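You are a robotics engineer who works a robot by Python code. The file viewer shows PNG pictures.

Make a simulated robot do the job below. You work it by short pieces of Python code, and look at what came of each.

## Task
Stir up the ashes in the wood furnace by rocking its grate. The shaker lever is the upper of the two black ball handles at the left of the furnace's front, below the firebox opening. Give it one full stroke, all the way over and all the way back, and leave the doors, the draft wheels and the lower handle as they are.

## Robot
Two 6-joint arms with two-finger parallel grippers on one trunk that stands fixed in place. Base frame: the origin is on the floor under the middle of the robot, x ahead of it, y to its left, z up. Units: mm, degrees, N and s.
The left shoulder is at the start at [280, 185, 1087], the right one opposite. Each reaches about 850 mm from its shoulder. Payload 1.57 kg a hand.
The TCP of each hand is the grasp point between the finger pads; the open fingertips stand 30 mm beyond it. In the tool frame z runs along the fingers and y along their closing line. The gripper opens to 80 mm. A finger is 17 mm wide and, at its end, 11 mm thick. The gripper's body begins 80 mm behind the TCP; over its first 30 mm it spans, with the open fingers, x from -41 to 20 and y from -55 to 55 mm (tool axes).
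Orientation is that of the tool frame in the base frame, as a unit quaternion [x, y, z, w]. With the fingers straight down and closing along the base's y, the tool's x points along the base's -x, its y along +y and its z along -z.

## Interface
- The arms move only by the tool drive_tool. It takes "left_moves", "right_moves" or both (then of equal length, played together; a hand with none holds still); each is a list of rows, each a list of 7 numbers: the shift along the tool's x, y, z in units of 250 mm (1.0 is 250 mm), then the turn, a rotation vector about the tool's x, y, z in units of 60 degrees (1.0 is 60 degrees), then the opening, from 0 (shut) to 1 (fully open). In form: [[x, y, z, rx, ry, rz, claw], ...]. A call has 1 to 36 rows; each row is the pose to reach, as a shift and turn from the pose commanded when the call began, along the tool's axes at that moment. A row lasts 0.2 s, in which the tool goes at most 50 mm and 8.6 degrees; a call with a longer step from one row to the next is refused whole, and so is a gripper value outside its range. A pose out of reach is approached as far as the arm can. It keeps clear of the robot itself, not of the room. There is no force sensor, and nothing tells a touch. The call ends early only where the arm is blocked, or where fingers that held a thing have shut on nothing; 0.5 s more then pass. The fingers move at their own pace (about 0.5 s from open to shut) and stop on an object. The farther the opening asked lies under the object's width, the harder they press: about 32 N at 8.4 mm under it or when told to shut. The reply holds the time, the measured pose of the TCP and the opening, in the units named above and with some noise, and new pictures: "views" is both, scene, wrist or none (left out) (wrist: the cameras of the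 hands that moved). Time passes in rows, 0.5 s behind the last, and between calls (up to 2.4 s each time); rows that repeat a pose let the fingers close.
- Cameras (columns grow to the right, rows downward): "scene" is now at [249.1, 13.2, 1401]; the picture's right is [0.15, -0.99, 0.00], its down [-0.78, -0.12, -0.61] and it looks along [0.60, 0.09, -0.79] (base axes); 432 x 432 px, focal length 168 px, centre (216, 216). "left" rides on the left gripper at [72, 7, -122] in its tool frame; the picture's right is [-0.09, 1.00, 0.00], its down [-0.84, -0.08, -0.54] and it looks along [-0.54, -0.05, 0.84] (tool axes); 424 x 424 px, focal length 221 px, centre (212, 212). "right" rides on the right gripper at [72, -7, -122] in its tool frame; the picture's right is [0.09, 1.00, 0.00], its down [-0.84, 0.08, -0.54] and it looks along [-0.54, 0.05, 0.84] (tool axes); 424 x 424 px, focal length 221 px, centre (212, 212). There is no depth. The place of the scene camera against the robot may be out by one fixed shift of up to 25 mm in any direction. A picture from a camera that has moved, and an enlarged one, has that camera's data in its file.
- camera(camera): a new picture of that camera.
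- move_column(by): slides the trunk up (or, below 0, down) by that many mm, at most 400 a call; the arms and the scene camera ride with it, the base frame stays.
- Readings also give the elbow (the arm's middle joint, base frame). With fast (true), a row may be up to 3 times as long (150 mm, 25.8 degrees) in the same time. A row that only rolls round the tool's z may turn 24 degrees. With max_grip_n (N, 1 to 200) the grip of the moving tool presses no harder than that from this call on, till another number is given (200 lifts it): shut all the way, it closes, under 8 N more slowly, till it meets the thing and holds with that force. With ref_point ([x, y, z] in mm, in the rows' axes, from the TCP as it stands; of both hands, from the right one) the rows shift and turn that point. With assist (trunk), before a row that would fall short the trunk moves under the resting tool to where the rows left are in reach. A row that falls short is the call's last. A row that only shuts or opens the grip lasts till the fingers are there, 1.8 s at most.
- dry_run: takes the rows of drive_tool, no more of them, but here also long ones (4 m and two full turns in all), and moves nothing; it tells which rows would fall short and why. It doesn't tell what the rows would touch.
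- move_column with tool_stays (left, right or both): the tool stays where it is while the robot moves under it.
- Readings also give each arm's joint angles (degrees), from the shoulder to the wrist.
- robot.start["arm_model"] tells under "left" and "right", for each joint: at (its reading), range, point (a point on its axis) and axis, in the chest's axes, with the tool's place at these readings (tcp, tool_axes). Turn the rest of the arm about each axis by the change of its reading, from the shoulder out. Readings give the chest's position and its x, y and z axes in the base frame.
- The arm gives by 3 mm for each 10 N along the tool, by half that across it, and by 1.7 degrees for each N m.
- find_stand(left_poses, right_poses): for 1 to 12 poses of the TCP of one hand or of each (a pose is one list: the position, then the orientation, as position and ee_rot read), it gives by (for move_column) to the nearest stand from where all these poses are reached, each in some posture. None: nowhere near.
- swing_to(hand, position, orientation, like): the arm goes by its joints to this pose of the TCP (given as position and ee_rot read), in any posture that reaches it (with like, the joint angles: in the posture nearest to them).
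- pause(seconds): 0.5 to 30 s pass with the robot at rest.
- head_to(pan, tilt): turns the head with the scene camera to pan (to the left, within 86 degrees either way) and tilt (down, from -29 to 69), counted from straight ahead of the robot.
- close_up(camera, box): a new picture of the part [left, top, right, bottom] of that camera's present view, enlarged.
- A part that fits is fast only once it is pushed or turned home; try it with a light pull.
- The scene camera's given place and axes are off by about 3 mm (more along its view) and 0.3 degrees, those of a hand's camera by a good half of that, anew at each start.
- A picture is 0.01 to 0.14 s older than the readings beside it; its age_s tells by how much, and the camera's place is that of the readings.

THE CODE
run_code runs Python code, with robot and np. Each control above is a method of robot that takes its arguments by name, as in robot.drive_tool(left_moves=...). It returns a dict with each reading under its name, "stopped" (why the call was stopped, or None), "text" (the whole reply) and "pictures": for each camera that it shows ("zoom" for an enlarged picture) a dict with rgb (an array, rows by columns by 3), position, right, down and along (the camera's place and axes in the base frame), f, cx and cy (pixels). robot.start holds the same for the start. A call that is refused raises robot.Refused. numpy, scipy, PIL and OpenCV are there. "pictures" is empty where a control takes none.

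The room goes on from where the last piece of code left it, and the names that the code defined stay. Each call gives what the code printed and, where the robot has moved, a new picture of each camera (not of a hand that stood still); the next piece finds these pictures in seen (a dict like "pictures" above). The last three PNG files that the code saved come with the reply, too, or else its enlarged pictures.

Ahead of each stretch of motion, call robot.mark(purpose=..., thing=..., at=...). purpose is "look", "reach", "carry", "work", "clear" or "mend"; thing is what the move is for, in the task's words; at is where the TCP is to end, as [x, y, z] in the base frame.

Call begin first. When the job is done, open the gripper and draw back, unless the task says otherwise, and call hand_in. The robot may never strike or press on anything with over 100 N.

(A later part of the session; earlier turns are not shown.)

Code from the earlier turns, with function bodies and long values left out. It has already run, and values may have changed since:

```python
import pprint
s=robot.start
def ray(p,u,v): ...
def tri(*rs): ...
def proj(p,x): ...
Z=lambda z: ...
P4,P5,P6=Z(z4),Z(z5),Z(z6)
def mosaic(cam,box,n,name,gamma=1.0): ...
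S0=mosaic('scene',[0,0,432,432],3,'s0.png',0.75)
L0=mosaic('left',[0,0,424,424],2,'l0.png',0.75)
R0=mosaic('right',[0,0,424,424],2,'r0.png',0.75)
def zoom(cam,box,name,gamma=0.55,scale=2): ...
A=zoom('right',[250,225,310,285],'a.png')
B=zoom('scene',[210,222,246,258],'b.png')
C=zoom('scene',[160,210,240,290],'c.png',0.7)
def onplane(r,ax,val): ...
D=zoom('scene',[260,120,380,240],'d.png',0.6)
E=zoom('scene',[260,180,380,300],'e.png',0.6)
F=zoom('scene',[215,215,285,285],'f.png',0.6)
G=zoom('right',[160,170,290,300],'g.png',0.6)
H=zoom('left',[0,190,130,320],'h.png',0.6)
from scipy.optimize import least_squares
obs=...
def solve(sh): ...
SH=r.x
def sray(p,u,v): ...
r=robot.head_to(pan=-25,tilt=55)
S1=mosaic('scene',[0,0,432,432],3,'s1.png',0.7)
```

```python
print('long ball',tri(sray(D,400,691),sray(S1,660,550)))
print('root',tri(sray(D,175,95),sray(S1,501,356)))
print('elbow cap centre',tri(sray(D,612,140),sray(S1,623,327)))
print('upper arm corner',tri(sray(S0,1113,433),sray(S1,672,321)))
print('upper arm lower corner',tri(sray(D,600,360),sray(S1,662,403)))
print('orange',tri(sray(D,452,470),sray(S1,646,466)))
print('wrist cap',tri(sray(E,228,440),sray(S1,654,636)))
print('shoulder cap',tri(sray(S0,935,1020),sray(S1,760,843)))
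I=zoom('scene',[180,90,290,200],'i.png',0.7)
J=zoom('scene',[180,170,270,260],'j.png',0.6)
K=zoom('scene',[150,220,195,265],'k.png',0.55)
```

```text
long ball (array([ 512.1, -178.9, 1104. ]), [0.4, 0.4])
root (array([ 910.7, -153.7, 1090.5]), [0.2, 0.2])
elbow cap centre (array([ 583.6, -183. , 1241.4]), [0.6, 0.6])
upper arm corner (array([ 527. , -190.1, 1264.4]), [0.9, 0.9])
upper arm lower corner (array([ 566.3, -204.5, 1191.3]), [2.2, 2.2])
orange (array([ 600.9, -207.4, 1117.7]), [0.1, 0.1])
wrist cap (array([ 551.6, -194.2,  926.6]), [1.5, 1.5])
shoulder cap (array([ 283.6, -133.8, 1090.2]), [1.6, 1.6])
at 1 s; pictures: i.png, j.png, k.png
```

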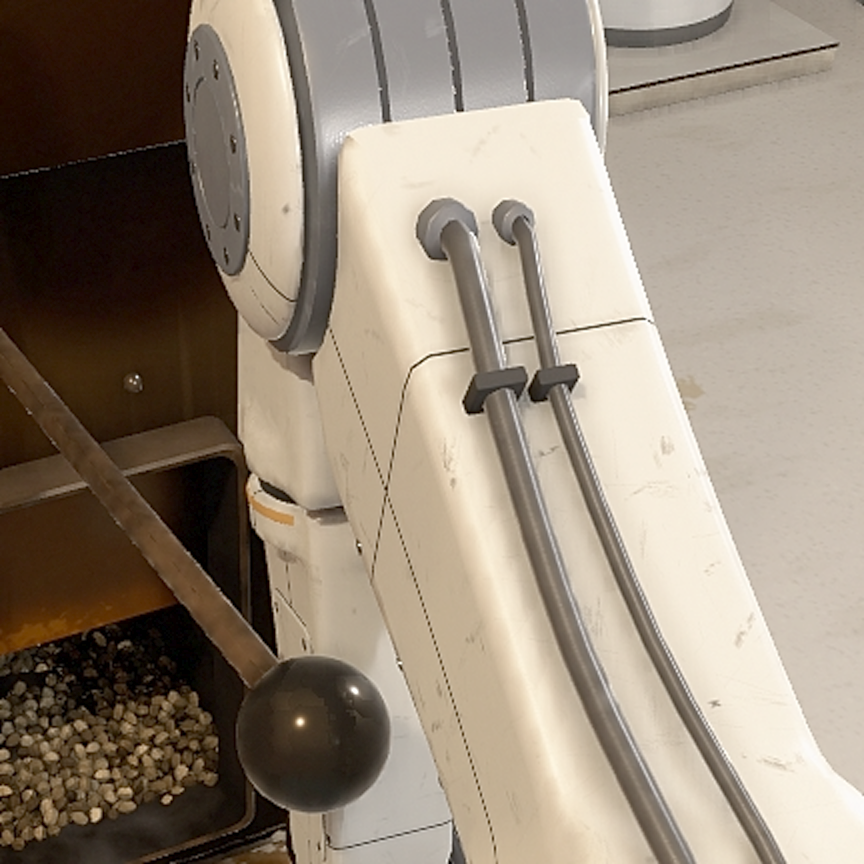

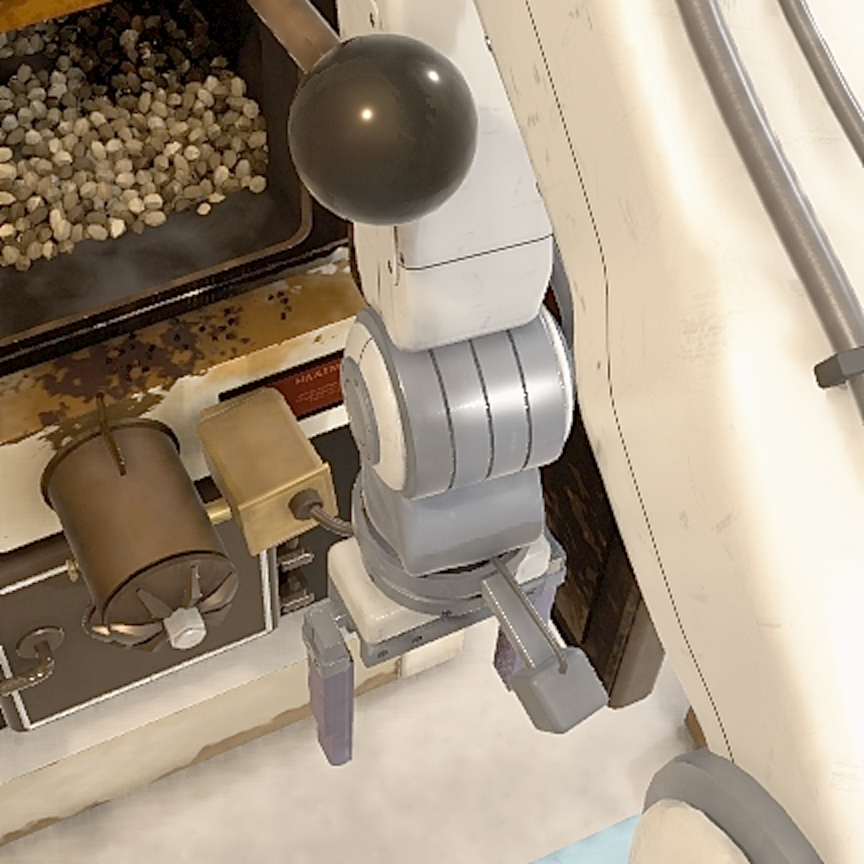

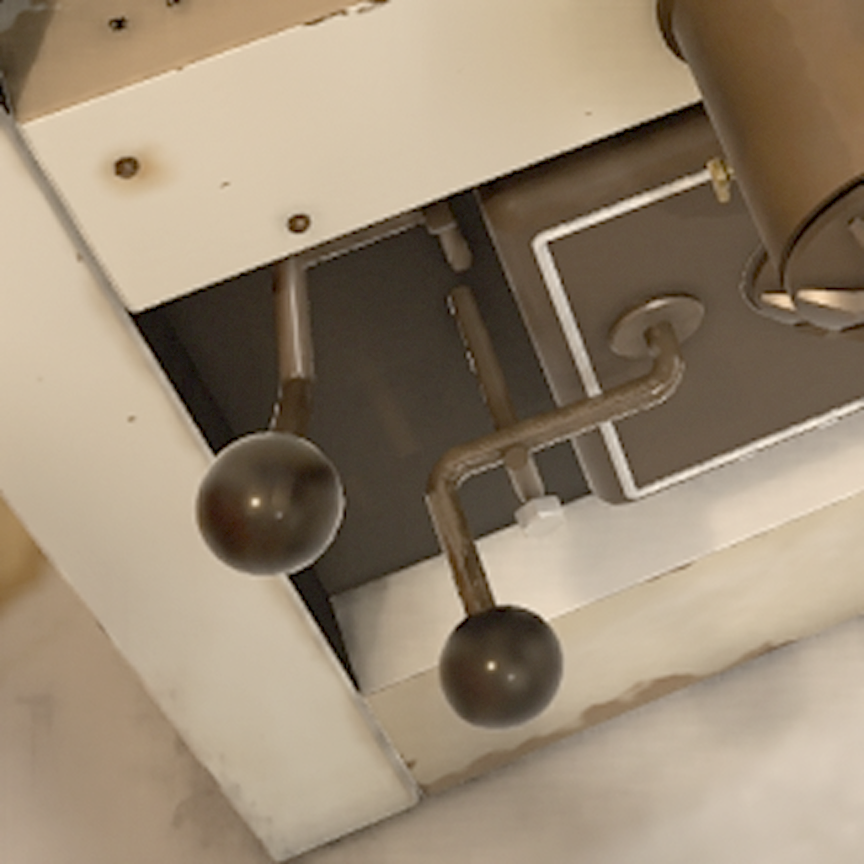

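```python
def xyint(r1,r2):
    (o1,d1),(o2,d2)=r1,r2
    t=np.linalg.solve(np.array([d1[:2],-d2[:2]]).T,(o2-o1)[:2])
    return (o1+t[0]*d1).round(0),(o2+t[1]*d2).round(0)
M=zoom('right',[0,110,160,270],'m.png',0.5)
print('inner edge',xyint(ray(R0,100,340),sray(E,400,650)))
print('outer edge',xyint(ray(R0,80,290),sray(E,400,705)))
print('corner',tri(ray(R0,200,263),sray(J,612,705)))
print('corner outer',tri(ray(R0,160,258),sray(J,648,700)))
for z in (600,620,640):
    print(z,onplane(ray(R0,215,290),2,z),onplane(ray(R0,230,385),2,z),onplane(sray(E,222,320),2,z),onplane(sray(E,228,395),2,z))
print('hinge top',[onplane(sray(D,440,410),0,x) for x in (840,860,880)])
print('opening top right',tri(sray(D,375,365),sray(I,235,430)))
```

```text
inner edge (array([ 518., -316.,  719.]), array([ 518., -316.,  802.]))
outer edge (array([ 517., -346.,  679.]), array([ 517., -346.,  734.]))
corner (array([ 515.5, -319.7,  638.3]), [1.4, 1.4])
corner outer (array([ 519.1, -347.5,  617.3]), [0.4, 0.4])
600 [ 538.8 -330.7  600. ] [ 598.5 -331.   600. ] [ 864.9 -339.8  600. ] [ 793.9 -335.9  600. ]
620 [ 532.2 -321.9  620. ] [ 587.  -322.1  620. ] [ 849.7 -331.2  620. ] [ 780.4 -327.4  620. ]
640 [ 525.6 -313.1  640. ] [ 575.6 -313.3  640. ] [ 834.4 -322.5  640. ] [ 766.9 -318.8  640. ]
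hinge top [array([ 840. , -328.9,  963.9]), array([ 860. , -340.3,  949.1]), array([ 880. , -351.7,  934.2])]
opening top right (array([ 954.5, -340.2,  910.2]), [1.3, 1.3])
at 1 s; pictures: m.png
```

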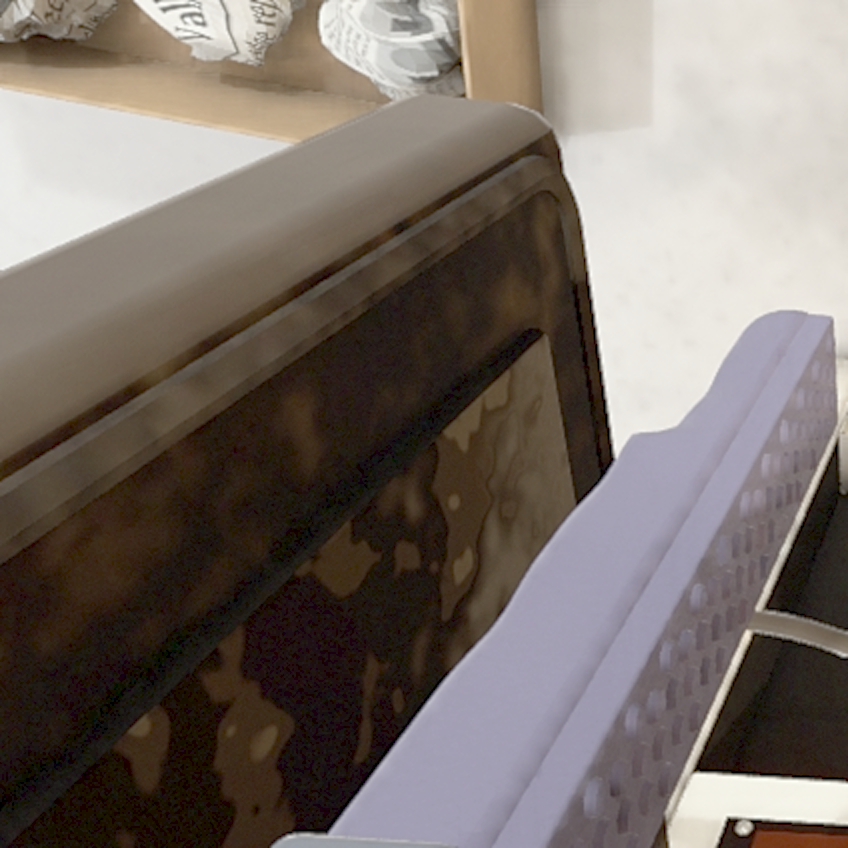

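```python
from scipy.spatial.transform import Rotation as Rot, Slerp
AM=s['arm_model']
def fk(side,q,chest):
    m=AM[side];R=np.eye(3);t=np.zeros(3);fr=[]
    for a,p,q0,qi in zip(m['axis'],m['point'],m['at'],q):
        a=np.array(a);p=np.array(p)
        Ri=Rot.from_rotvec(a*np.radians(qi-q0)).as_matrix()
        t=R@(p-Ri@p)+t;R=R@Ri;fr.append((R.copy(),R@p+t+chest))
    return R@np.array(m['tcp'])+t+chest,R@np.array(m['tool_axes']).T,fr
def rows_from(p0,R0,poses,claw):
    out=[]
    for i,(p,R) in enumerate(poses):
        c=claw[i] if hasattr(claw,'__len__') else claw
        out.append([*map(float,R0.T@(p-p0)/250),*map(float,np.degrees(Rot.from_matrix(R0.T@R).as_rotvec())/60),float(c)])
    return out
def steps(p0,R0,poses):
    P=[(p0,R0)]+poses
    return max(np.linalg.norm(a[0]-b[0]) for a,b in zip(P,P[1:])),max(np.degrees(Rot.from_matrix(a[1].T@b[1]).magnitude()) for a,b in zip(P,P[1:]))
def Rtool(p):
    p=np.radians(p);return np.array([[0,-1,0],[-np.sin(p),0,-np.cos(p)],[np.cos(p),0,-np.sin(p)]]).T
sm=lambda t:np.clip(t,0,1)**2*(3-2*np.clip(t,0,1))
chest=np.array(s['chest position'])
print('shelf front',onplane(sray(S0,600,853),2,987),onplane(sray(S0,900,900),2,987))
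pL=np.array(s['left_position']);RL=Rot.from_quat(s['left_ee_rot']).as_matrix()
pR=np.array(s['right_position']);RR=Rot.from_quat(s['right_ee_rot']).as_matrix()
BALL=np.array([747,57,489.]);DROP=180
N=20
goal=BALL-95*Rtool(48)[:,2]+[0,0,DROP];ctrl=np.array([530,100,735.])
sl=Slerp([0,1],Rot.from_matrix([RL,Rtool(48)]))
Lp=[];Rp=[]
q0=np.array(AM['right']['at']);off=pR-fk('right',q0,chest)[0]
def boxd(P,lo,hi):return np.linalg.norm(np.maximum(np.maximum(np.array(lo)-P,P-np.array(hi)),0),axis=1).min()
g=lambda *a:np.array(np.meshgrid(*a)).reshape(3,-1).T
hand=np.vstack([g(np.linspace(-41,25,5),np.linspace(-57,57,7),np.linspace(-125,-80,4)),g([-9,9],[-57,57],np.linspace(-80,30,6)),
  [[47*np.cos(a),47*np.sin(a),z] for a in np.linspace(0,6.28,24) for z in(-160,-140,-125)],g([55,95],[-28,20],[-150,-110])])
for i in range(1,N+1):
    t=sm(i/N)
    Lp.append(((1-t)**2*pL+2*t*(1-t)*ctrl+t*t*goal,sl(t).as_matrix()))
    q=q0.copy();q[0]+=10*t;q[5]+=27*t;q[6]+=10*t
    p,R,fr=fk('right',q,chest);Rp.append((p+off,R))
    Hh=hand@R.T+p+off;HL=hand@Lp[-1][1].T+Lp[-1][0]
    if i%2==0:
        rad=np.linalg.norm(HL[:,:2]-[697,277],axis=1)
        dl=min(np.hypot(np.maximum(rad-105,0),np.maximum(HL[:,2]-645,0)).min(),np.hypot(np.maximum(rad-30,0),np.maximum(HL[:,2]-765,0)).min())
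        print(i,(p+off).round(),'door',round(boxd(Hh,[513,-348,610],[890,-315,955])),'liner',round(boxd(Hh,[548,-320,650],[860,-296,920])),'| L',Lp[-1][0].round(),'stand',round(dl))
print(steps(pL,RL,Lp),steps(pR,RR,Rp))
lr=rows_from(pL,RL,Lp,1);rr=rows_from(pR,RR,Rp,1)
print(robot.dry_run(left_moves=lr,right_moves=rr)['text'])
PIV=np.array([874,57,415.])
def arc(a,ball=BALL,piv=PIV,p0=48):
    Ry=Rot.from_rotvec([0,-np.radians(a),0]).as_matrix()
    return piv+Ry@(ball-piv),Ry@Rtool(p0)
for amax in (20,30,40,45,50,60):
    print(amax,arc(amax)[0].round(),robot.find_stand(left_poses=[[*map(float,arc(a)[0]),*map(float,Rot.from_matrix(arc(a)[1]).as_quat())] for a in (0,amax/2,amax)])['text'])
```

```text
shelf front [362.2  59.5 987. ] [ 362.  -167.9  987. ]
2 [ 529. -217.  725.] door 41 liner 22 | L [526. 297. 661.] stand 58
4 [ 521. -219.  725.] door 37 liner 18 | L [528. 267. 672.] stand 58
6 [ 508. -222.  726.] door 32 liner 13 | L [535. 226. 687.] stand 62
8 [ 493. -224.  728.] door 25 liner 7 | L [547. 182. 702.] stand 65
10 [ 477. -227.  731.] door 19 liner 13 | L [567. 141. 716.] stand 75
12 [ 461. -228.  735.] door 14 liner 24 | L [594. 108. 727.] stand 86
14 [ 447. -229.  740.] door 9 liner 25 | L [624.  83. 734.] stand 97
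16 [ 436. -229.  744.] door 11 liner 26 | L [653.  68. 738.] stand 105
18 [ 428. -229.  748.] door 16 liner 27 | L [675.  60. 739.] stand 112
20 [ 425. -229.  749.] door 18 liner 28 | L [683.  57. 740.] stand 114
(np.float64(24.386194254848025), np.float64(7.2865895062523585)) (np.float64(8.360810485786176), np.float64(2.5062859391572436))
every row is in reach
20 [729.  57. 441.] by: -200.0
30 [727.  57. 416.] by: -200.0
40 [729.  57. 390.] by: -300.0
45 [732.  57. 378.] by: -300.0
50 [736.  57. 365.] by: -300.0
60 [746.  57. 342.] by: -400.0
at 1 s; pictures: scene
```

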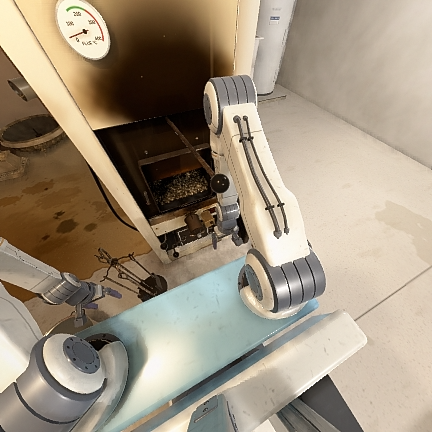

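```python
Rp=[]
for i in range(1,N+1):
    u=i/N
    q=q0.copy();q[0]+=9.6*sm((u-0.25)/0.75);q[5]+=30*sm(u/0.75);q[6]+=10*sm(u/0.75)
    p,R,fr=fk('right',q,chest);Rp.append((p+off,R))
    Hh=hand@R.T+p+off
    if i%2==0:print(i,(p+off).round(),'door',round(boxd(Hh,[513,-348,610],[890,-315,955])),'liner',round(boxd(Hh,[548,-320,650],[860,-296,920])),'minx',Hh[:,0].min().round(),'wrist',fr[5][1].round())
rr=rows_from(pR,RR,Rp,1)
for drop in (180,220,260):
    up=np.array([0,0,drop])
    print(drop,'R',robot.dry_run(right_moves=rows_from(pR,RR,Rp+[(Rp[-1][0]+up*k/6,Rp[-1][1]) for k in range(1,7)],1))['text'])
    ps=Lp[3::4]+[(arc(a)[0]+up,arc(a)[1]) for a in range(0,65,5)]
    print(drop,'L',robot.dry_run(left_moves=rows_from(pL,RL,ps,1))['text'])
```

```text
2 [ 527. -215.  725.] door 42 liner 23 minx 434.0 wrist [ 531. -215.  950.]
4 [ 512. -213.  726.] door 42 liner 23 minx 426.0 wrist [ 531. -215.  950.]
6 [ 491. -211.  728.] door 42 liner 23 minx 416.0 wrist [ 531. -215.  950.]
8 [ 468. -211.  734.] door 38 liner 22 minx 406.0 wrist [ 531. -219.  950.]
10 [ 447. -213.  741.] door 32 liner 30 minx 396.0 wrist [ 530. -226.  950.]
12 [ 430. -215.  749.] door 26 liner 38 minx 390.0 wrist [ 528. -234.  950.]
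14 [ 419. -217.  754.] door 24 liner 37 minx 382.0 wrist [ 527. -242.  950.]
16 [ 417. -221.  755.] door 23 liner 34 minx 378.0 wrist [ 525. -249.  950.]
18 [ 416. -224.  755.] door 23 liner 32 minx 376.0 wrist [ 523. -254.  950.]
20 [ 416. -225.  755.] door 23 liner 32 minx 375.0 wrist [ 523. -256.  950.]
180 R every row is in reach
180 L left hand would fall short: row 14, 15, 16, 17, 18 (row 14: the arm would meet the robot's body; short by 4.0 mm and 2.0 degrees; the last pose is in reach with the trunk moved by -150.0 mm; with assist the robot looks for a place from which the rows are in reach)
220 R every row is in reach
220 L left hand would fall short: row 16, 17, 18 (row 16: the arm would meet the robot's body; short by 13.0 mm and 5.0 degrees; the last pose is in reach with the trunk moved by -100.0 mm; with assist the robot looks for a place from which the rows are in reach)
260 R every row is in reach
260 L left hand would fall short: row 17, 18 (row 17: the arm would meet the robot's body; short by 10.0 mm and 4.0 degrees; the last pose is in reach with the trunk moved by -100.0 mm; with assist the robot looks for a place from which the rows are in reach)
at 1 s; pictures: scene
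```

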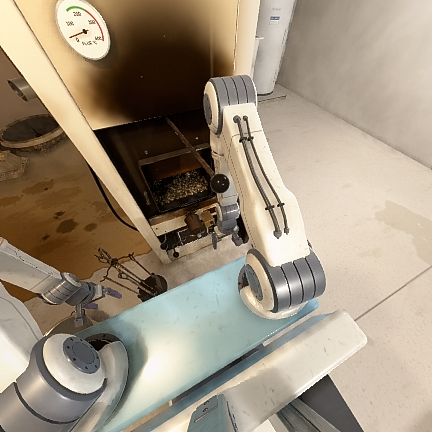

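```python
DROP=240
goal=BALL-95*Rtool(48)[:,2]+[0,0,DROP];ctrl=np.array([535,120,760.])
Lp=[]
for i in range(1,N+1):
    t=sm(i/N);Lp.append(((1-t)**2*pL+2*t*(1-t)*ctrl+t*t*goal,sl(t).as_matrix()))
lr=rows_from(pL,RL,Lp,1)
d=robot.dry_run(left_moves=lr,right_moves=rr)['text'];print(d,steps(pL,RL,Lp))
assert 'every row' in d
robot.mark(purpose='reach',thing='shaker lever',at=[float(v) for v in goal])
r=robot.drive_tool(left_moves=lr,right_moves=rr)
print(r['text'])
cmdL=Lp[-1]
I2=zoom('scene',[180,80,340,240],'i.png',0.7)
```

```text
every row is in reach (np.float64(25.290005185237895), np.float64(7.2865895062523585))
time_s: 5.9
left_position: [683.6, 57.6, 800.1]
left_ee_rot: [0.662, -0.659, 0.251, -0.254]
left_gripper_width: 80.1
left_joint angles: [-27.0, 52.0, 0.0, 134.1, 24.6, -47.3, 93.7]
left_elbow: [529.0, 57.7, 1259.4]
right_position: [413.0, -225.4, 754.2]
right_ee_rot: [0.162, 0.953, 0.032, -0.255]
right_gripper_width: 79.9
right_joint angles: [16.7, 56.4, 0.0, 138.7, 0.0, 14.8, 2.5]
right_elbow: [557.7, -268.4, 1240.3]
left joints allow a turn about the tool's z of: [260.0, -70.0]
right joints allow a turn about the tool's z of: [170.0, -170.0]
trunk travel left (down, up): [-682.0, 308.0]
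chest position: [280.8, 0.6, 1087.3]
chest axes: [[1.0, 0.0, -0.0001], [0.0, 1.0, 0.0], [0.0001, 0.0, 1.0]]
head pan, tilt: [-24.9, 55.1]
at 6 s; pictures: scene, right, left, i.png
```

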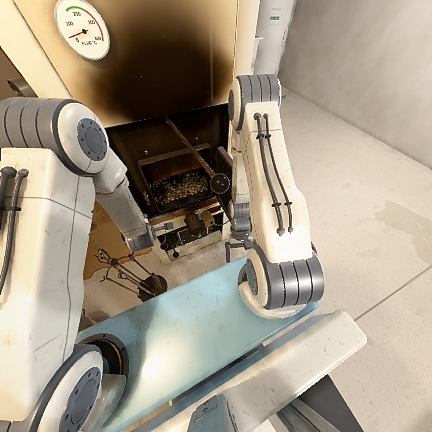

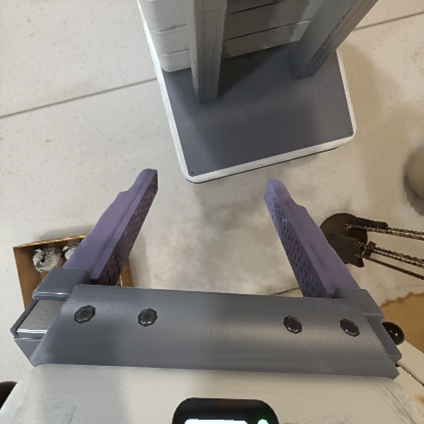

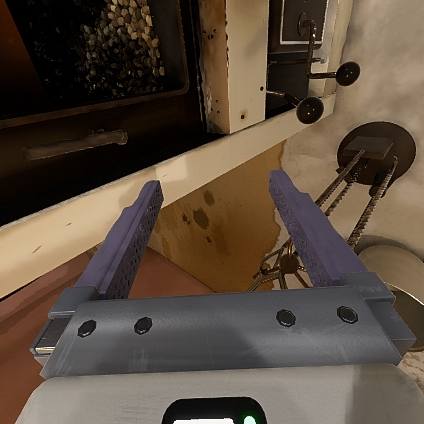

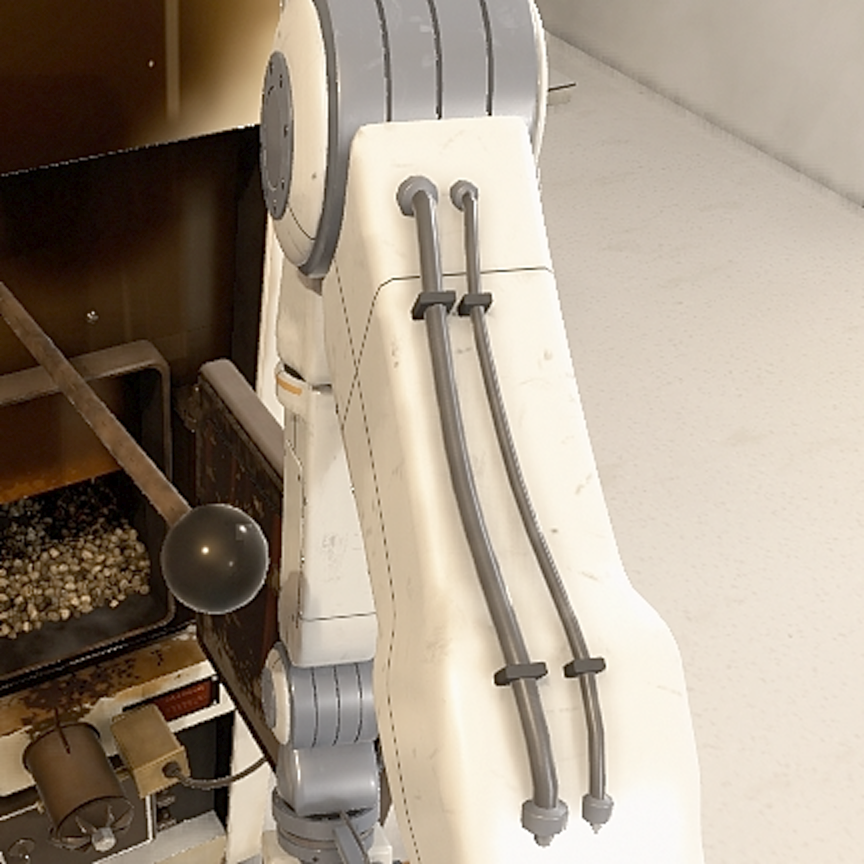

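```python
N1=zoom('left',[245,10,375,140],'n1.png',0.55)
N2=zoom('right',[364,300,424,360],'n2.png',0.55)
print({a:b for a,b in N1.items() if a!='rgb'})
```

```text
{'position': array([598.1, -16.3, 885.9]), 'right': array([-0.7422,  0.0899, -0.6641]), 'down': array([-0.3069,  0.8354,  0.4561]), 'along': array([ 0.5958,  0.5424, -0.5924]), 'f': 1444.0, 'cx': -215.2, 'cy': 1317.6, 'age_s': 0.113}
at 6 s; pictures: n1.png, n2.png
```

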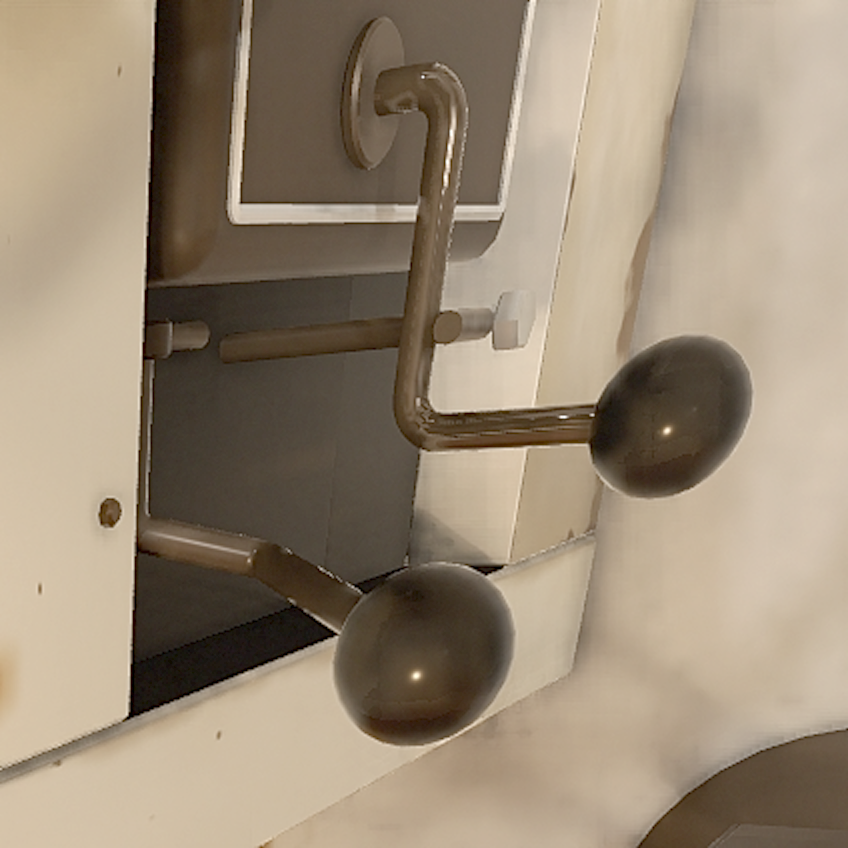

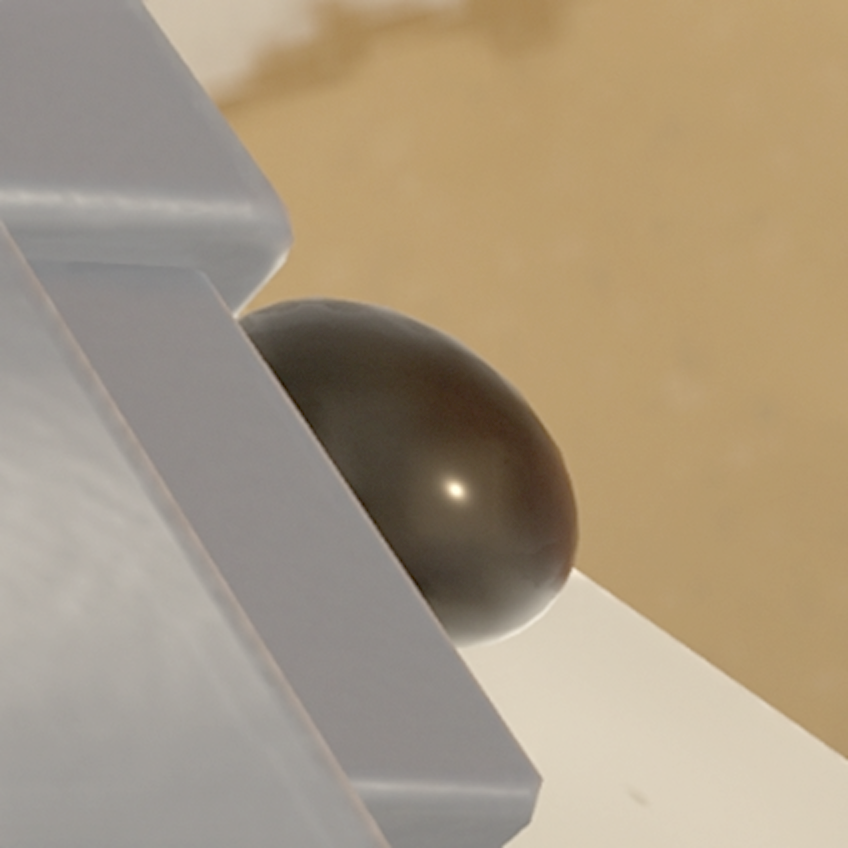

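```python
sil=[ray(N1,u,v) for u,v in [(334,668),(440,562),(515,640),(412,746),(365,592),(488,710),(356,724),(493,583)]]
sil+=[ray(N2,u,v) for u,v in [(315,298),(430,327),(520,400),(578,530),(545,608),(470,645),(250,312)]]
sil+=[ray(H,u,v) for u,v in [(514,530),(530,487),(560,459),(590,448),(520,556)]]
sil+=[sray(B,u,v) for u,v in [(147,493),(230,406),(314,493),(230,580)]]
def fitsph(sil,x0):
    f=lambda x:[np.linalg.norm(np.cross(x[:3]-o,d))-x[3] for o,d in sil]
    r=least_squares(f,[*x0,21]);return r.x.round(1),np.round(r.fun,1)
print(fitsph(sil,BALL))
print('lower',tri(ray(N1,670,417),ray(H,682,203),sray(F,121,497)))
print('kink',tri(ray(N1,258,558),sray(B,300,372),sray(K,296,380)))
print('collar',tri(ray(N1,150,341),ray(A,322,505),sray(B,540,268)))
print('speck',tri(ray(N1,119,71),ray(G,636,647),ray(H,357,723)))
print('pin end',tri(ray(N1,200,335),sray(B,526,330),sray(K,459,260)))
print('bolt root',tri(ray(N1,228,349),sray(B,503,365),sray(K,460,297)))
print('bend',onplane(ray(N1,137,533),0,872))
```

```text
(array([750.5,  57. , 482.7,  20.9]), array([-1.5,  0.3,  1.9,  0.8, -0.4,  2.3, -0.7,  1.3,  0.7, -0.3, -1.2,
       -0.8, -0.7, -0.2,  1.2,  0.2, -1.8, -2.5, -2.8,  1.1,  0.3,  2.5,
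        0.6, -0.4]))
lower (array([744.8,  17.9, 327.6]), [2.3, 2.3, 0.2])
kink (array([831.4,  44.6, 412.6]), [1.8, 2.3, 2.3])
collar (array([871.4, -17.2, 416.9]), [2.9, 2.7, 0.8])
speck (array([851.4, -73.7, 471.7]), [2.5, 1.1, 1.9])
pin end (array([868. , -16.9, 389.3]), [1.3, 1.8, 2.7])
bolt root (array([879.4, -11.9, 348. ]), [1.1, 1.7, 2.2])
bend [872.   35.7 413.9]
at 6 s; pictures: none, as the robot has not moved
```

```python
robot.mark(purpose='reach',thing='shaker lever',at=[683,57,560])
r=robot.move_column(by=-DROP,tool_stays='right')
print(r['text'])
O1=zoom('left',[100,0,340,240],'o1.png',0.55)
S2=mosaic('scene',[0,0,432,432],2,'s2.png',0.7)
```

```text
time_s: 10.1
left_position: [684.0, 56.7, 560.1]
left_ee_rot: [0.661, -0.66, 0.251, -0.254]
left_gripper_width: 80.1
left_joint angles: [-26.9, 52.3, 0.0, 133.9, 24.5, -47.4, 93.7]
left_elbow: [533.3, 59.2, 1021.1]
right_position: [413.4, -225.6, 754.6]
right_ee_rot: [0.162, 0.953, 0.032, -0.255]
right_gripper_width: 79.9
right_joint angles: [16.7, 4.7, 0.0, 141.9, 0.0, 63.3, 2.5]
right_elbow: [337.4, -202.0, 1169.4]
trunk travel left (down, up): [-442.0, 548.0]
chest position: [279.6, -1.0, 849.4]
chest axes: [[1.0, 0.0, -0.0001], [0.0, 1.0, 0.0], [0.0001, 0.0, 1.0]]
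head pan, tilt: [-24.9, 55.1]
at 10 s; pictures: scene, left, o1.png, s2.png
```

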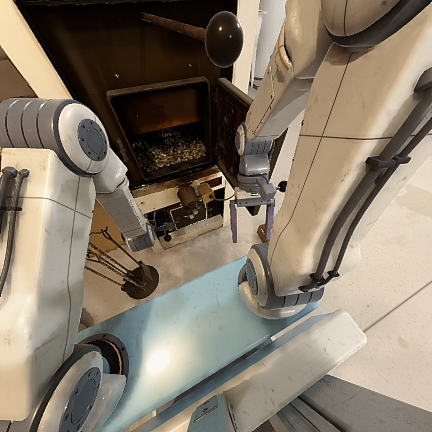

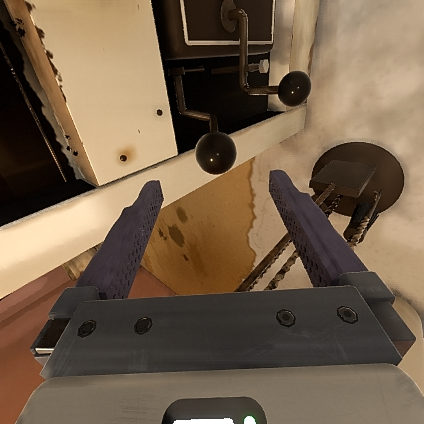

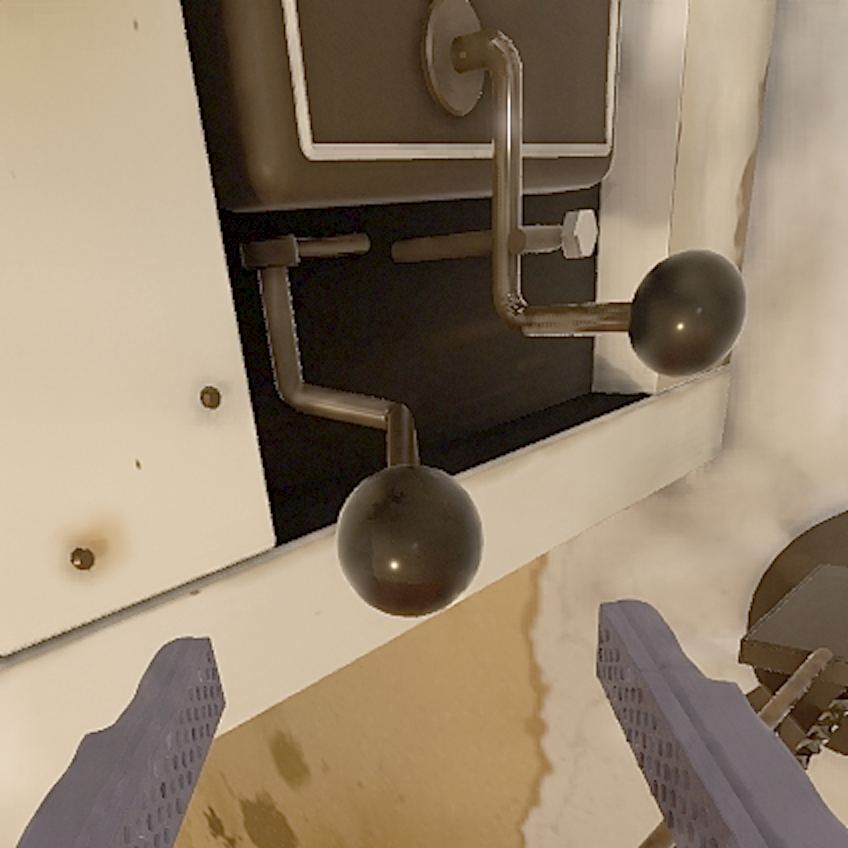

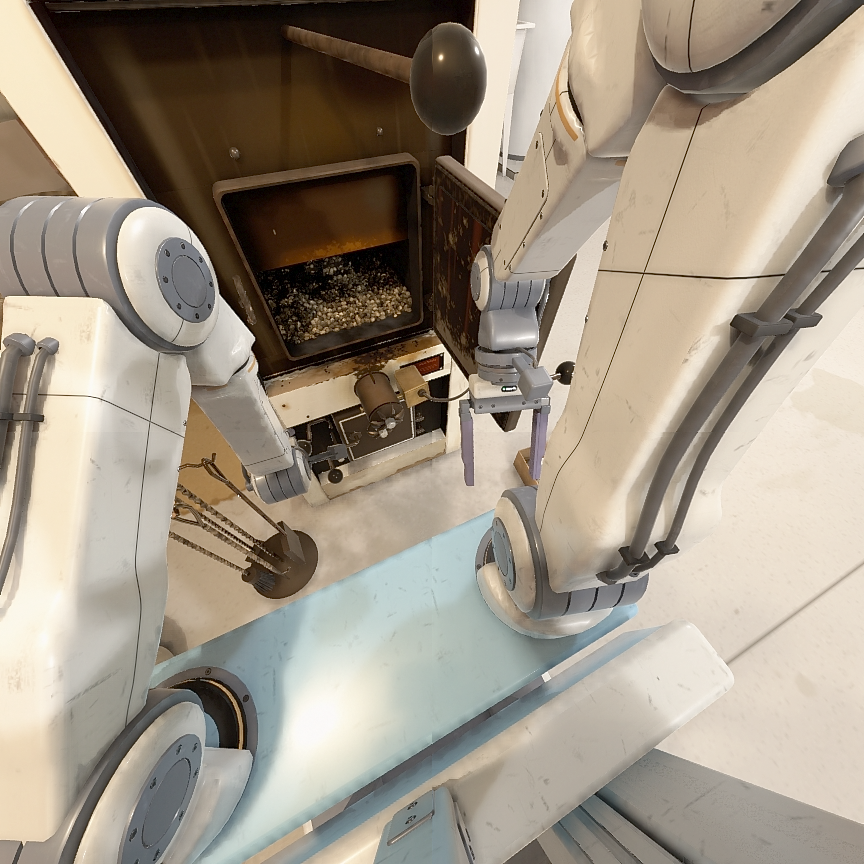

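```python
O2=zoom('left',[150,45,220,115],'o2.png',0.42)
O3=zoom('left',[160,85,260,185],'o3.png',0.5)
O4=zoom('scene',[140,195,190,245],'o4.png',0.45)
```

```text
at 10 s; pictures: o2.png, o3.png, o4.png
```

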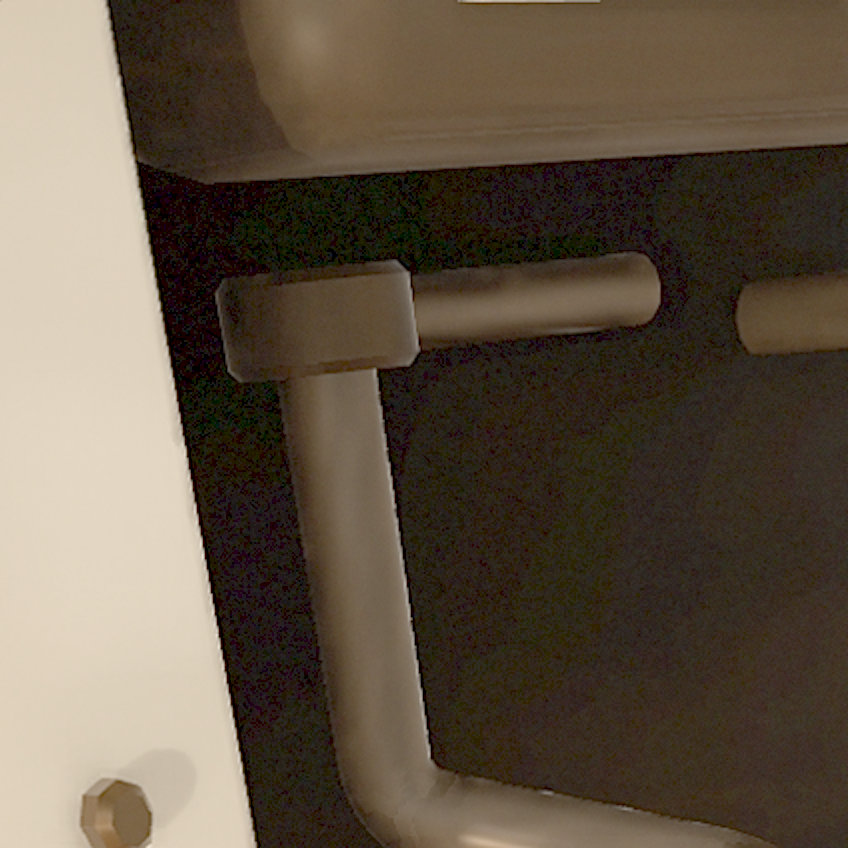

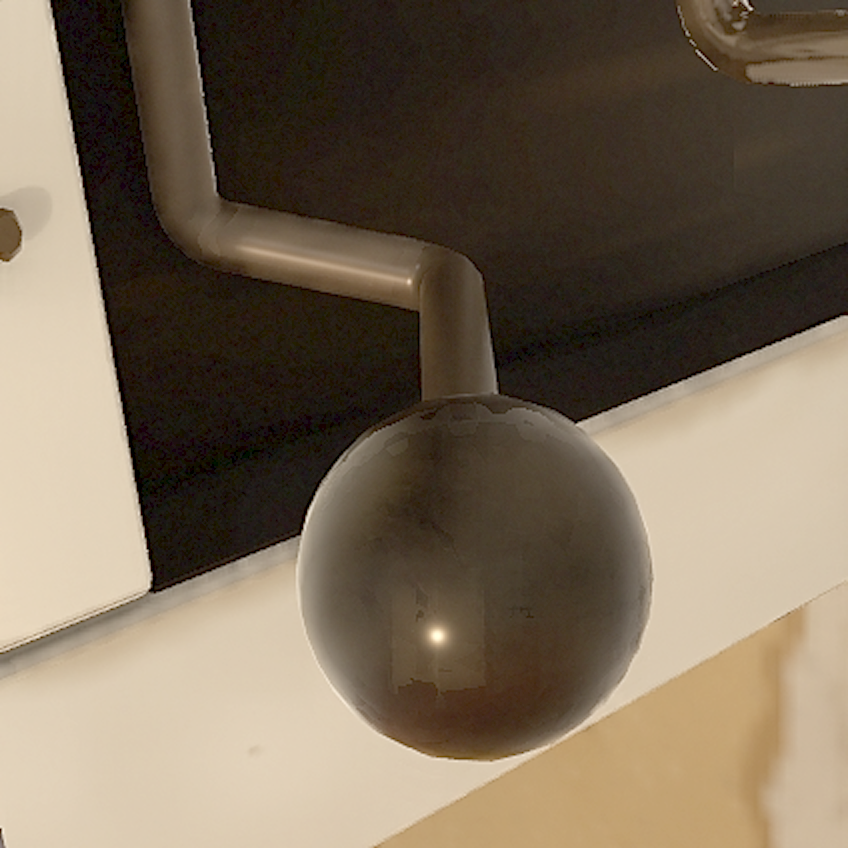

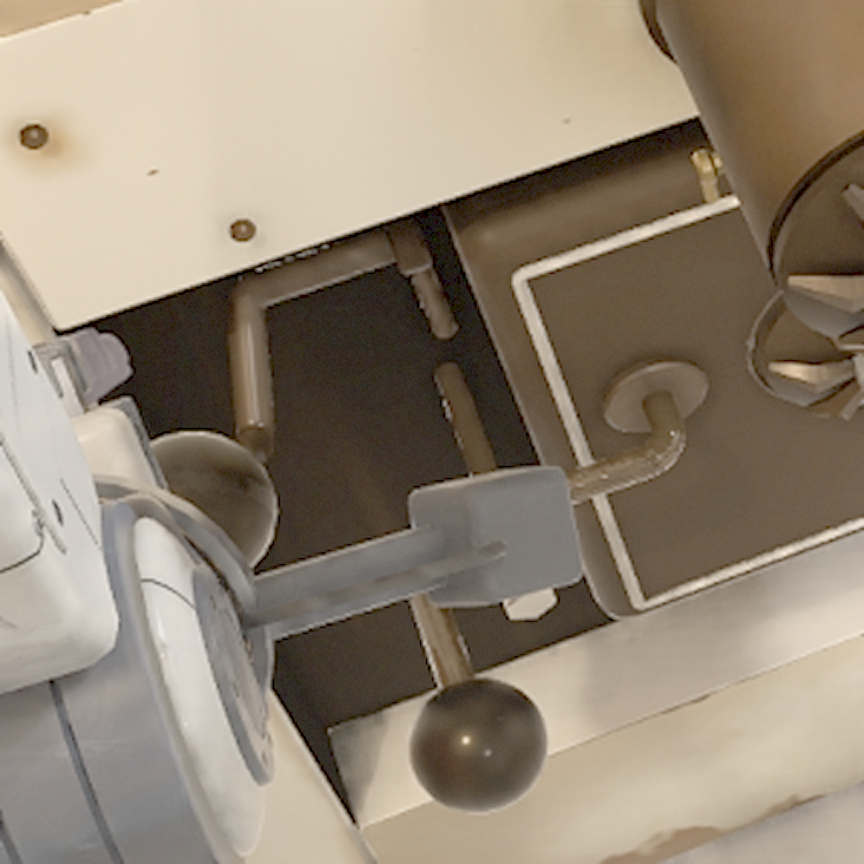

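```python
silO=[ray(O3,u,v) for u,v in [(297,572),(653,580),(472,393),(480,761),(349,448),(600,446),(600,708),(352,709)]]
print(fitsph(sil+silO*2,BALL))
print(fitsph(sil[:8]+silO,BALL))
print(fitsph(sil[8:20]+silO,BALL))
print('collar',tri(ray(O2,318,320),ray(N1,150,341),ray(A,322,505),sray(B,540,268),sray(O4,408,245)))
print('collar',tri(ray(O2,318,320),ray(A,322,505)))
print('bend',tri(ray(O3,190,228),ray(N1,137,533),sray(O4,247,293),sray(B,355,243)))
print('kink',tri(ray(O3,450,280),ray(N1,258,558),sray(B,300,372),sray(O4,256,440)))
print('pin',tri(ray(O2,645,288),ray(N1,200,335),sray(O4,445,328)))
print('lower',tri(ray(O1,688,313),ray(N1,670,417),ray(H,682,203),sray(O4,479,745)))
print('speck',tri(ray(O1,135,25),ray(N1,119,71),ray(G,636,647),ray(H,357,723),sray(O4,567,121)))
print('trimUL',tri(ray(O1,309,152),ray(N1,236,213),ray(G,684,537),sray(O4,519,277)))
print('long ball',tri(sray(D,400,691),sray(S1,660,550),sray(S2,448,80)))
```

```text
(array([750.4,  57.5, 481.7,  21.1]), array([-1.3,  0.4,  1.3,  0.3, -0. ,  1.5, -0.9,  1. , -0.2, -1.1, -1.7,
       -0.7, -0.3,  0.3,  0.3,  0.8, -1.7, -3. , -3.6,  1.8, -0.4,  2.7,
        0.9, -1.2, -0.6,  1.2, -0. ,  0.7, -0.6,  0.7,  1.3, -0.2, -0.6,
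        1.2, -0. ,  0.7, -0.6,  0.7,  1.3, -0.2]))
(array([748.8,  57.3, 482.2,  21.3]), array([-0.2,  0.1, -0.2, -0. ,  0.7,  0.2, -0.3, -0.1, -0. ,  0.1, -0.1,
        0.2, -0.1, -0.1,  0.2, -0. ]))
(array([750.8,  57.5, 481.8,  20.9]), array([ 0.4, -0.5, -1.3, -0.6, -0.3,  0.2,  0.9,  1.1, -1.2, -2.4, -3. ,
        2. , -0.7,  1.9,  0.2,  1. , -0.6,  1.2,  1.8, -0.2]))
collar (array([872.9, -17.3, 415.3]), [2.4, 3.4, 2.4, 0.6, 3.5])
collar (array([879. , -16. , 409.5]), [1.8, 1.8])
bend (array([874.6,  34.7, 414.1]), [2.4, 2.5, 5.4, 1.7])
kink (array([850. ,  48.2, 375.9]), [3.3, 2.0, 1.9, 3.4])
pin (array([895., -17., 340.]), [3.0, 1.7, 4.6])
lower (array([744.6,  17. , 326.7]), [2.9, 1.7, 3.1, 2.4])
speck (array([852.6, -74.6, 470.4]), [2.7, 2.9, 1.1, 1.9, 3.5])
trimUL (array([846.7, -45.4, 413.9]), [3.0, 2.4, 1.7, 3.8])
long ball (array([ 506.1, -175.6, 1110.6]), [0.9, 0.4, 0.6])
at 10 s; pictures: none, as the robot has not moved
```

```python
Sx,Lx,Rx=0,1,2
ob={
'speck':[(Sx,B,765,249),(Rx,G,636,647),(Lx,H,357,723),(Lx,O1,135,25),(Lx,N1,119,71),(Sx,O4,567,121),(Sx,K,588,113)],
'speck2':[(Sx,B,350,126),(Sx,K,225,184),(Sx,O4,153,172),(Lx,N1,40,588),(Lx,O1,138,464)],
'screw1':[(Sx,B,399,206),(Sx,K,298,223),(Sx,O4,243,230),(Lx,N1,110,513),(Lx,O2,117,816)],
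'screw2':[(Sx,B,265,55),(Sx,K,126,167),(Sx,O4,34,136),(Lx,O1,82,559)],
'trimLR':[(Sx,F,572,485),(Rx,G,206,232),(Lx,H,326,274)],
'hub':[(Sx,B,702,519),(Rx,G,588,400),(Lx,H,550,421),(Lx,N1,373,92),(Sx,O4,656,397),(Lx,O1,454,53)],
'wheelnut':[(Rx,G,421,326),(Lx,H,348,372)],
'lowball':[(Sx,F,121,497),(Lx,H,682,203),(Lx,O1,688,313),(Lx,N1,670,417),(Sx,O4,479,745),(Sx,K,501,666)],
'trimUL':[(Sx,B,630,358),(Rx,G,684,537),(Lx,O1,309,152),(Lx,N1,236,213),(Sx,O4,519,277),(Sx,K,540,240)],
'trimLL':[(Sx,B,570,686),(Rx,G,604,262),(Lx,O1,609,151),(Lx,N1,501,212),(Sx,O4,641,605),(Sx,K,632,495)],
'nut':[(Sx,F,492,449),(Rx,G,489,383),(Sx,J,189,635)],
'collar':[(Sx,B,540,268),(Rx,A,322,505),(Lx,O2,318,320),(Sx,O4,408,245)],
'bend':[(Lx,O3,190,228),(Sx,O4,247,293)],
'kink':[(Lx,O3,450,280),(Lx,N1,258,558),(Sx,B,300,372),(Sx,O4,256,440),(Sx,K,296,380)],
'pin':[(Lx,O2,645,288),(Lx,N1,200,335),(Sx,O4,445,328),(Sx,B,526,332)],
'boltroot':[(Lx,O2,755,316),(Lx,N1,228,349),(Sx,O4,447,372),(Sx,B,503,365)],
'hooknear':[(Sx,C,187,420),(Lx,L0,336,524)],
'hookleft':[(Sx,C,28,362),(Lx,L0,502,541)],
'ball':[(Sx,B,230,493),(Sx,K,270,503),(Lx,N1,424,654),(Lx,O3,475,578),(Rx,N2,388,470)],
}
names=list(ob)
x0=np.concatenate([SH,np.zeros(15)]+[tri(*[(sray if c==0 else ray)(p,u,v) for c,p,u,v in ob[n]])[0] for n in names])
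def cray(x,c,p,u,v):
    Rc=np.array([p['right'],p['down'],p['along']]).T
    d=np.array([(u-p['cx'])/p['f'],(v-p['cy'])/p['f'],1]);d/=np.linalg.norm(d)
    t=x[6*c:6*c+3];w=x[6*c+3:6*c+6]
    return p['position']+(t if c==0 else Rc@t),Rc@Rot.from_rotvec(np.radians(w)).apply(d)
def fres(x):
    out=[]
    for i,n in enumerate(names):
        X=x[18+3*i:21+3*i]
        for c,p,u,v in ob[n]:
            o,d=cray(x,c,p,u,v);out+=list(np.cross(X-o,d)/0.9)
    return np.array(out+list(x[:18]/np.array([15]*3+[.3]*3+([1.7]*3+[.17]*3)*2)))
ba=least_squares(fres,x0,loss='soft_l1');X=ba.x
print(X[:18].round(2),np.sqrt(np.mean(ba.fun**2)))
PT={n:X[18+3*i:21+3*i] for i,n in enumerate(names)}
for n in names:print(n,PT[n].round(1),[round(float(np.linalg.norm(np.cross(PT[n]-cray(X,*o)[0],cray(X,*o)[1]))),1) for o in ob[n]])
```

```text
[10.66 -5.35 -7.65 -0.18  0.16 -0.11 -1.95 -0.64 -0.16  0.12 -0.07  0.15
 -0.93 -0.15 -0.54  0.15  0.    0.04] 0.36513088746513606
speck [850.3 -75.5 471.1] [0.2, 0.6, 0.3, 0.6, 0.1, 0.2, 0.2]
speck2 [851.1  37.6 504.8] [0.3, 0.1, 0.2, 0.3, 0.1]
screw1 [849.7  22.7 471.2] [0.2, 0.2, 0.1, 0.1, 0.2]
screw2 [849.4  60.8 534.6] [0.2, 0.2, 0.1, 0.2]
trimLR [ 847.8 -255.7  205.3] [0.2, 0.3, 0.2]
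hub [843.8 -74.9 332. ] [0.1, 0.8, 0.1, 1.2, 0.4, 0.5]
wheelnut [ 815.2 -153.1  324.7] [0.3, 0.3]
lowball [744.3  16.  325.8] [0.1, 0.6, 0.6, 0.3, 0.4, 0.1]
trimUL [846.8 -46.1 412.5] [0.6, 1.1, 0.5, 0.3, 0.2, 0.7]
trimLL [847.8 -46.  204.2] [0.8, 0.2, 1.0, 0.2, 0.5, 0.2]
nut [ 714.6 -154.   500.2] [0.2, 1.0, 1.2]
collar [872.7 -18.2 414.3] [1.3, 1.7, 0.3, 0.5]
bend [878.4  33.3 410.1] [0.3, 0.3]
kink [851.2  47.2 373.3] [1.0, 0.3, 0.7, 0.5, 1.3]
pin [896.4 -17.8 337.2] [0.4, 0.2, 0.7, 0.2]
boltroot [898.  -12.8 313. ] [0.4, 0.1, 0.3, 0.3]
hooknear [609.1 253.5 620.7] [0.0, 0.0]
hookleft [625.2 334.8 624.4] [0.3, 0.3]
ball [749.6  55.6 483.8] [0.2, 0.3, 0.2, 0.2, 1.3]
at 10 s; pictures: none, as the robot has not moved
```

```python
pm=np.array(r['left_position']);Rm=Rot.from_quat(r['left_ee_rot']).as_matrix()
for nm,fn in (('raw',lambda u,v:ray(O1,u,v)),('ba',lambda u,v:cray(X,1,O1,u,v))):
    T=[]
    for u,v in [(208,638),(226,706),(601,603),(598,672)]:
        o,d=fn(u,v);T.append(onplane((Rm.T@(o-pm),Rm.T@d),2,30))
    print(nm,np.array(T).tolist(),np.mean(T,0))
BALL=np.array([749.6,56.3,483.0]);PIV=np.array([875,56.3,412.5])
cmd=(cmdL[0]-[0,0,DROP],cmdL[1])
print(cmd[0],pm)
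R48=Rtool(48);n=8
ps=[(cmd[0]+(BALL-cmd[0])*sm(i/n),R48) for i in range(1,n+1)]+[(BALL,R48)]
cl=[1-0.25*sm(i/n) for i in range(1,n+1)]+[0]
rows=rows_from(*cmd,ps,cl)
d=robot.dry_run(left_moves=rows+rows_from(*cmd,[arc(a,BALL,PIV) for a in range(5,50,5)],0))['text'];print(d)
robot.mark(purpose='reach',thing='shaker lever',at=[float(v) for v in BALL])
r=robot.drive_tool(left_moves=rows)
cmd=ps[-1]
print(r['text'])
Q0=zoom('left',[60,0,360,300],'q0.png',0.55)
```

```text
raw [[6.4, -39.5, 30.0], [-10.2, -39.2, 30.0], [6.7, 42.5, 30.0], [-9.2, 42.7, 30.0]] [-1.575  1.625 30.   ]
ba [[7.8, -41.4, 30.0], [-8.7, -41.1, 30.0], [7.8, 40.5, 30.0], [-8.0, 40.6, 30.0]] [-0.275 -0.35  30.   ]
[683.4325924   57.         559.59875842] [684.   56.7 560.1]
every row is in reach
time_s: 13.2
left_position: [751.1, 57.2, 482.4]
left_ee_rot: [0.662, -0.658, 0.254, -0.255]
left_gripper_width: 42.6
left_joint angles: [-22.0, 67.5, 0.0, 114.1, 21.7, -43.6, 90.9]
left_elbow: [576.4, 67.0, 940.9]
right_position: [413.4, -225.6, 754.1]
right_ee_rot: [0.162, 0.953, 0.032, -0.256]
right_gripper_width: 79.9
right_joint angles: [16.7, 4.8, 0.0, 141.9, 0.0, 63.2, 2.5]
right_elbow: [341.0, -203.8, 1172.9]
left joints allow a turn about the tool's z of: [260.0, -80.0]
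trunk travel left (down, up): [-442.0, 548.0]
chest position: [279.6, -1.0, 849.4]
chest axes: [[1.0, 0.0, -0.0001], [0.0, 1.0, 0.0], [0.0001, 0.0, 1.0]]
head pan, tilt: [-24.9, 55.1]
at 13 s; pictures: scene, left, q0.png
```

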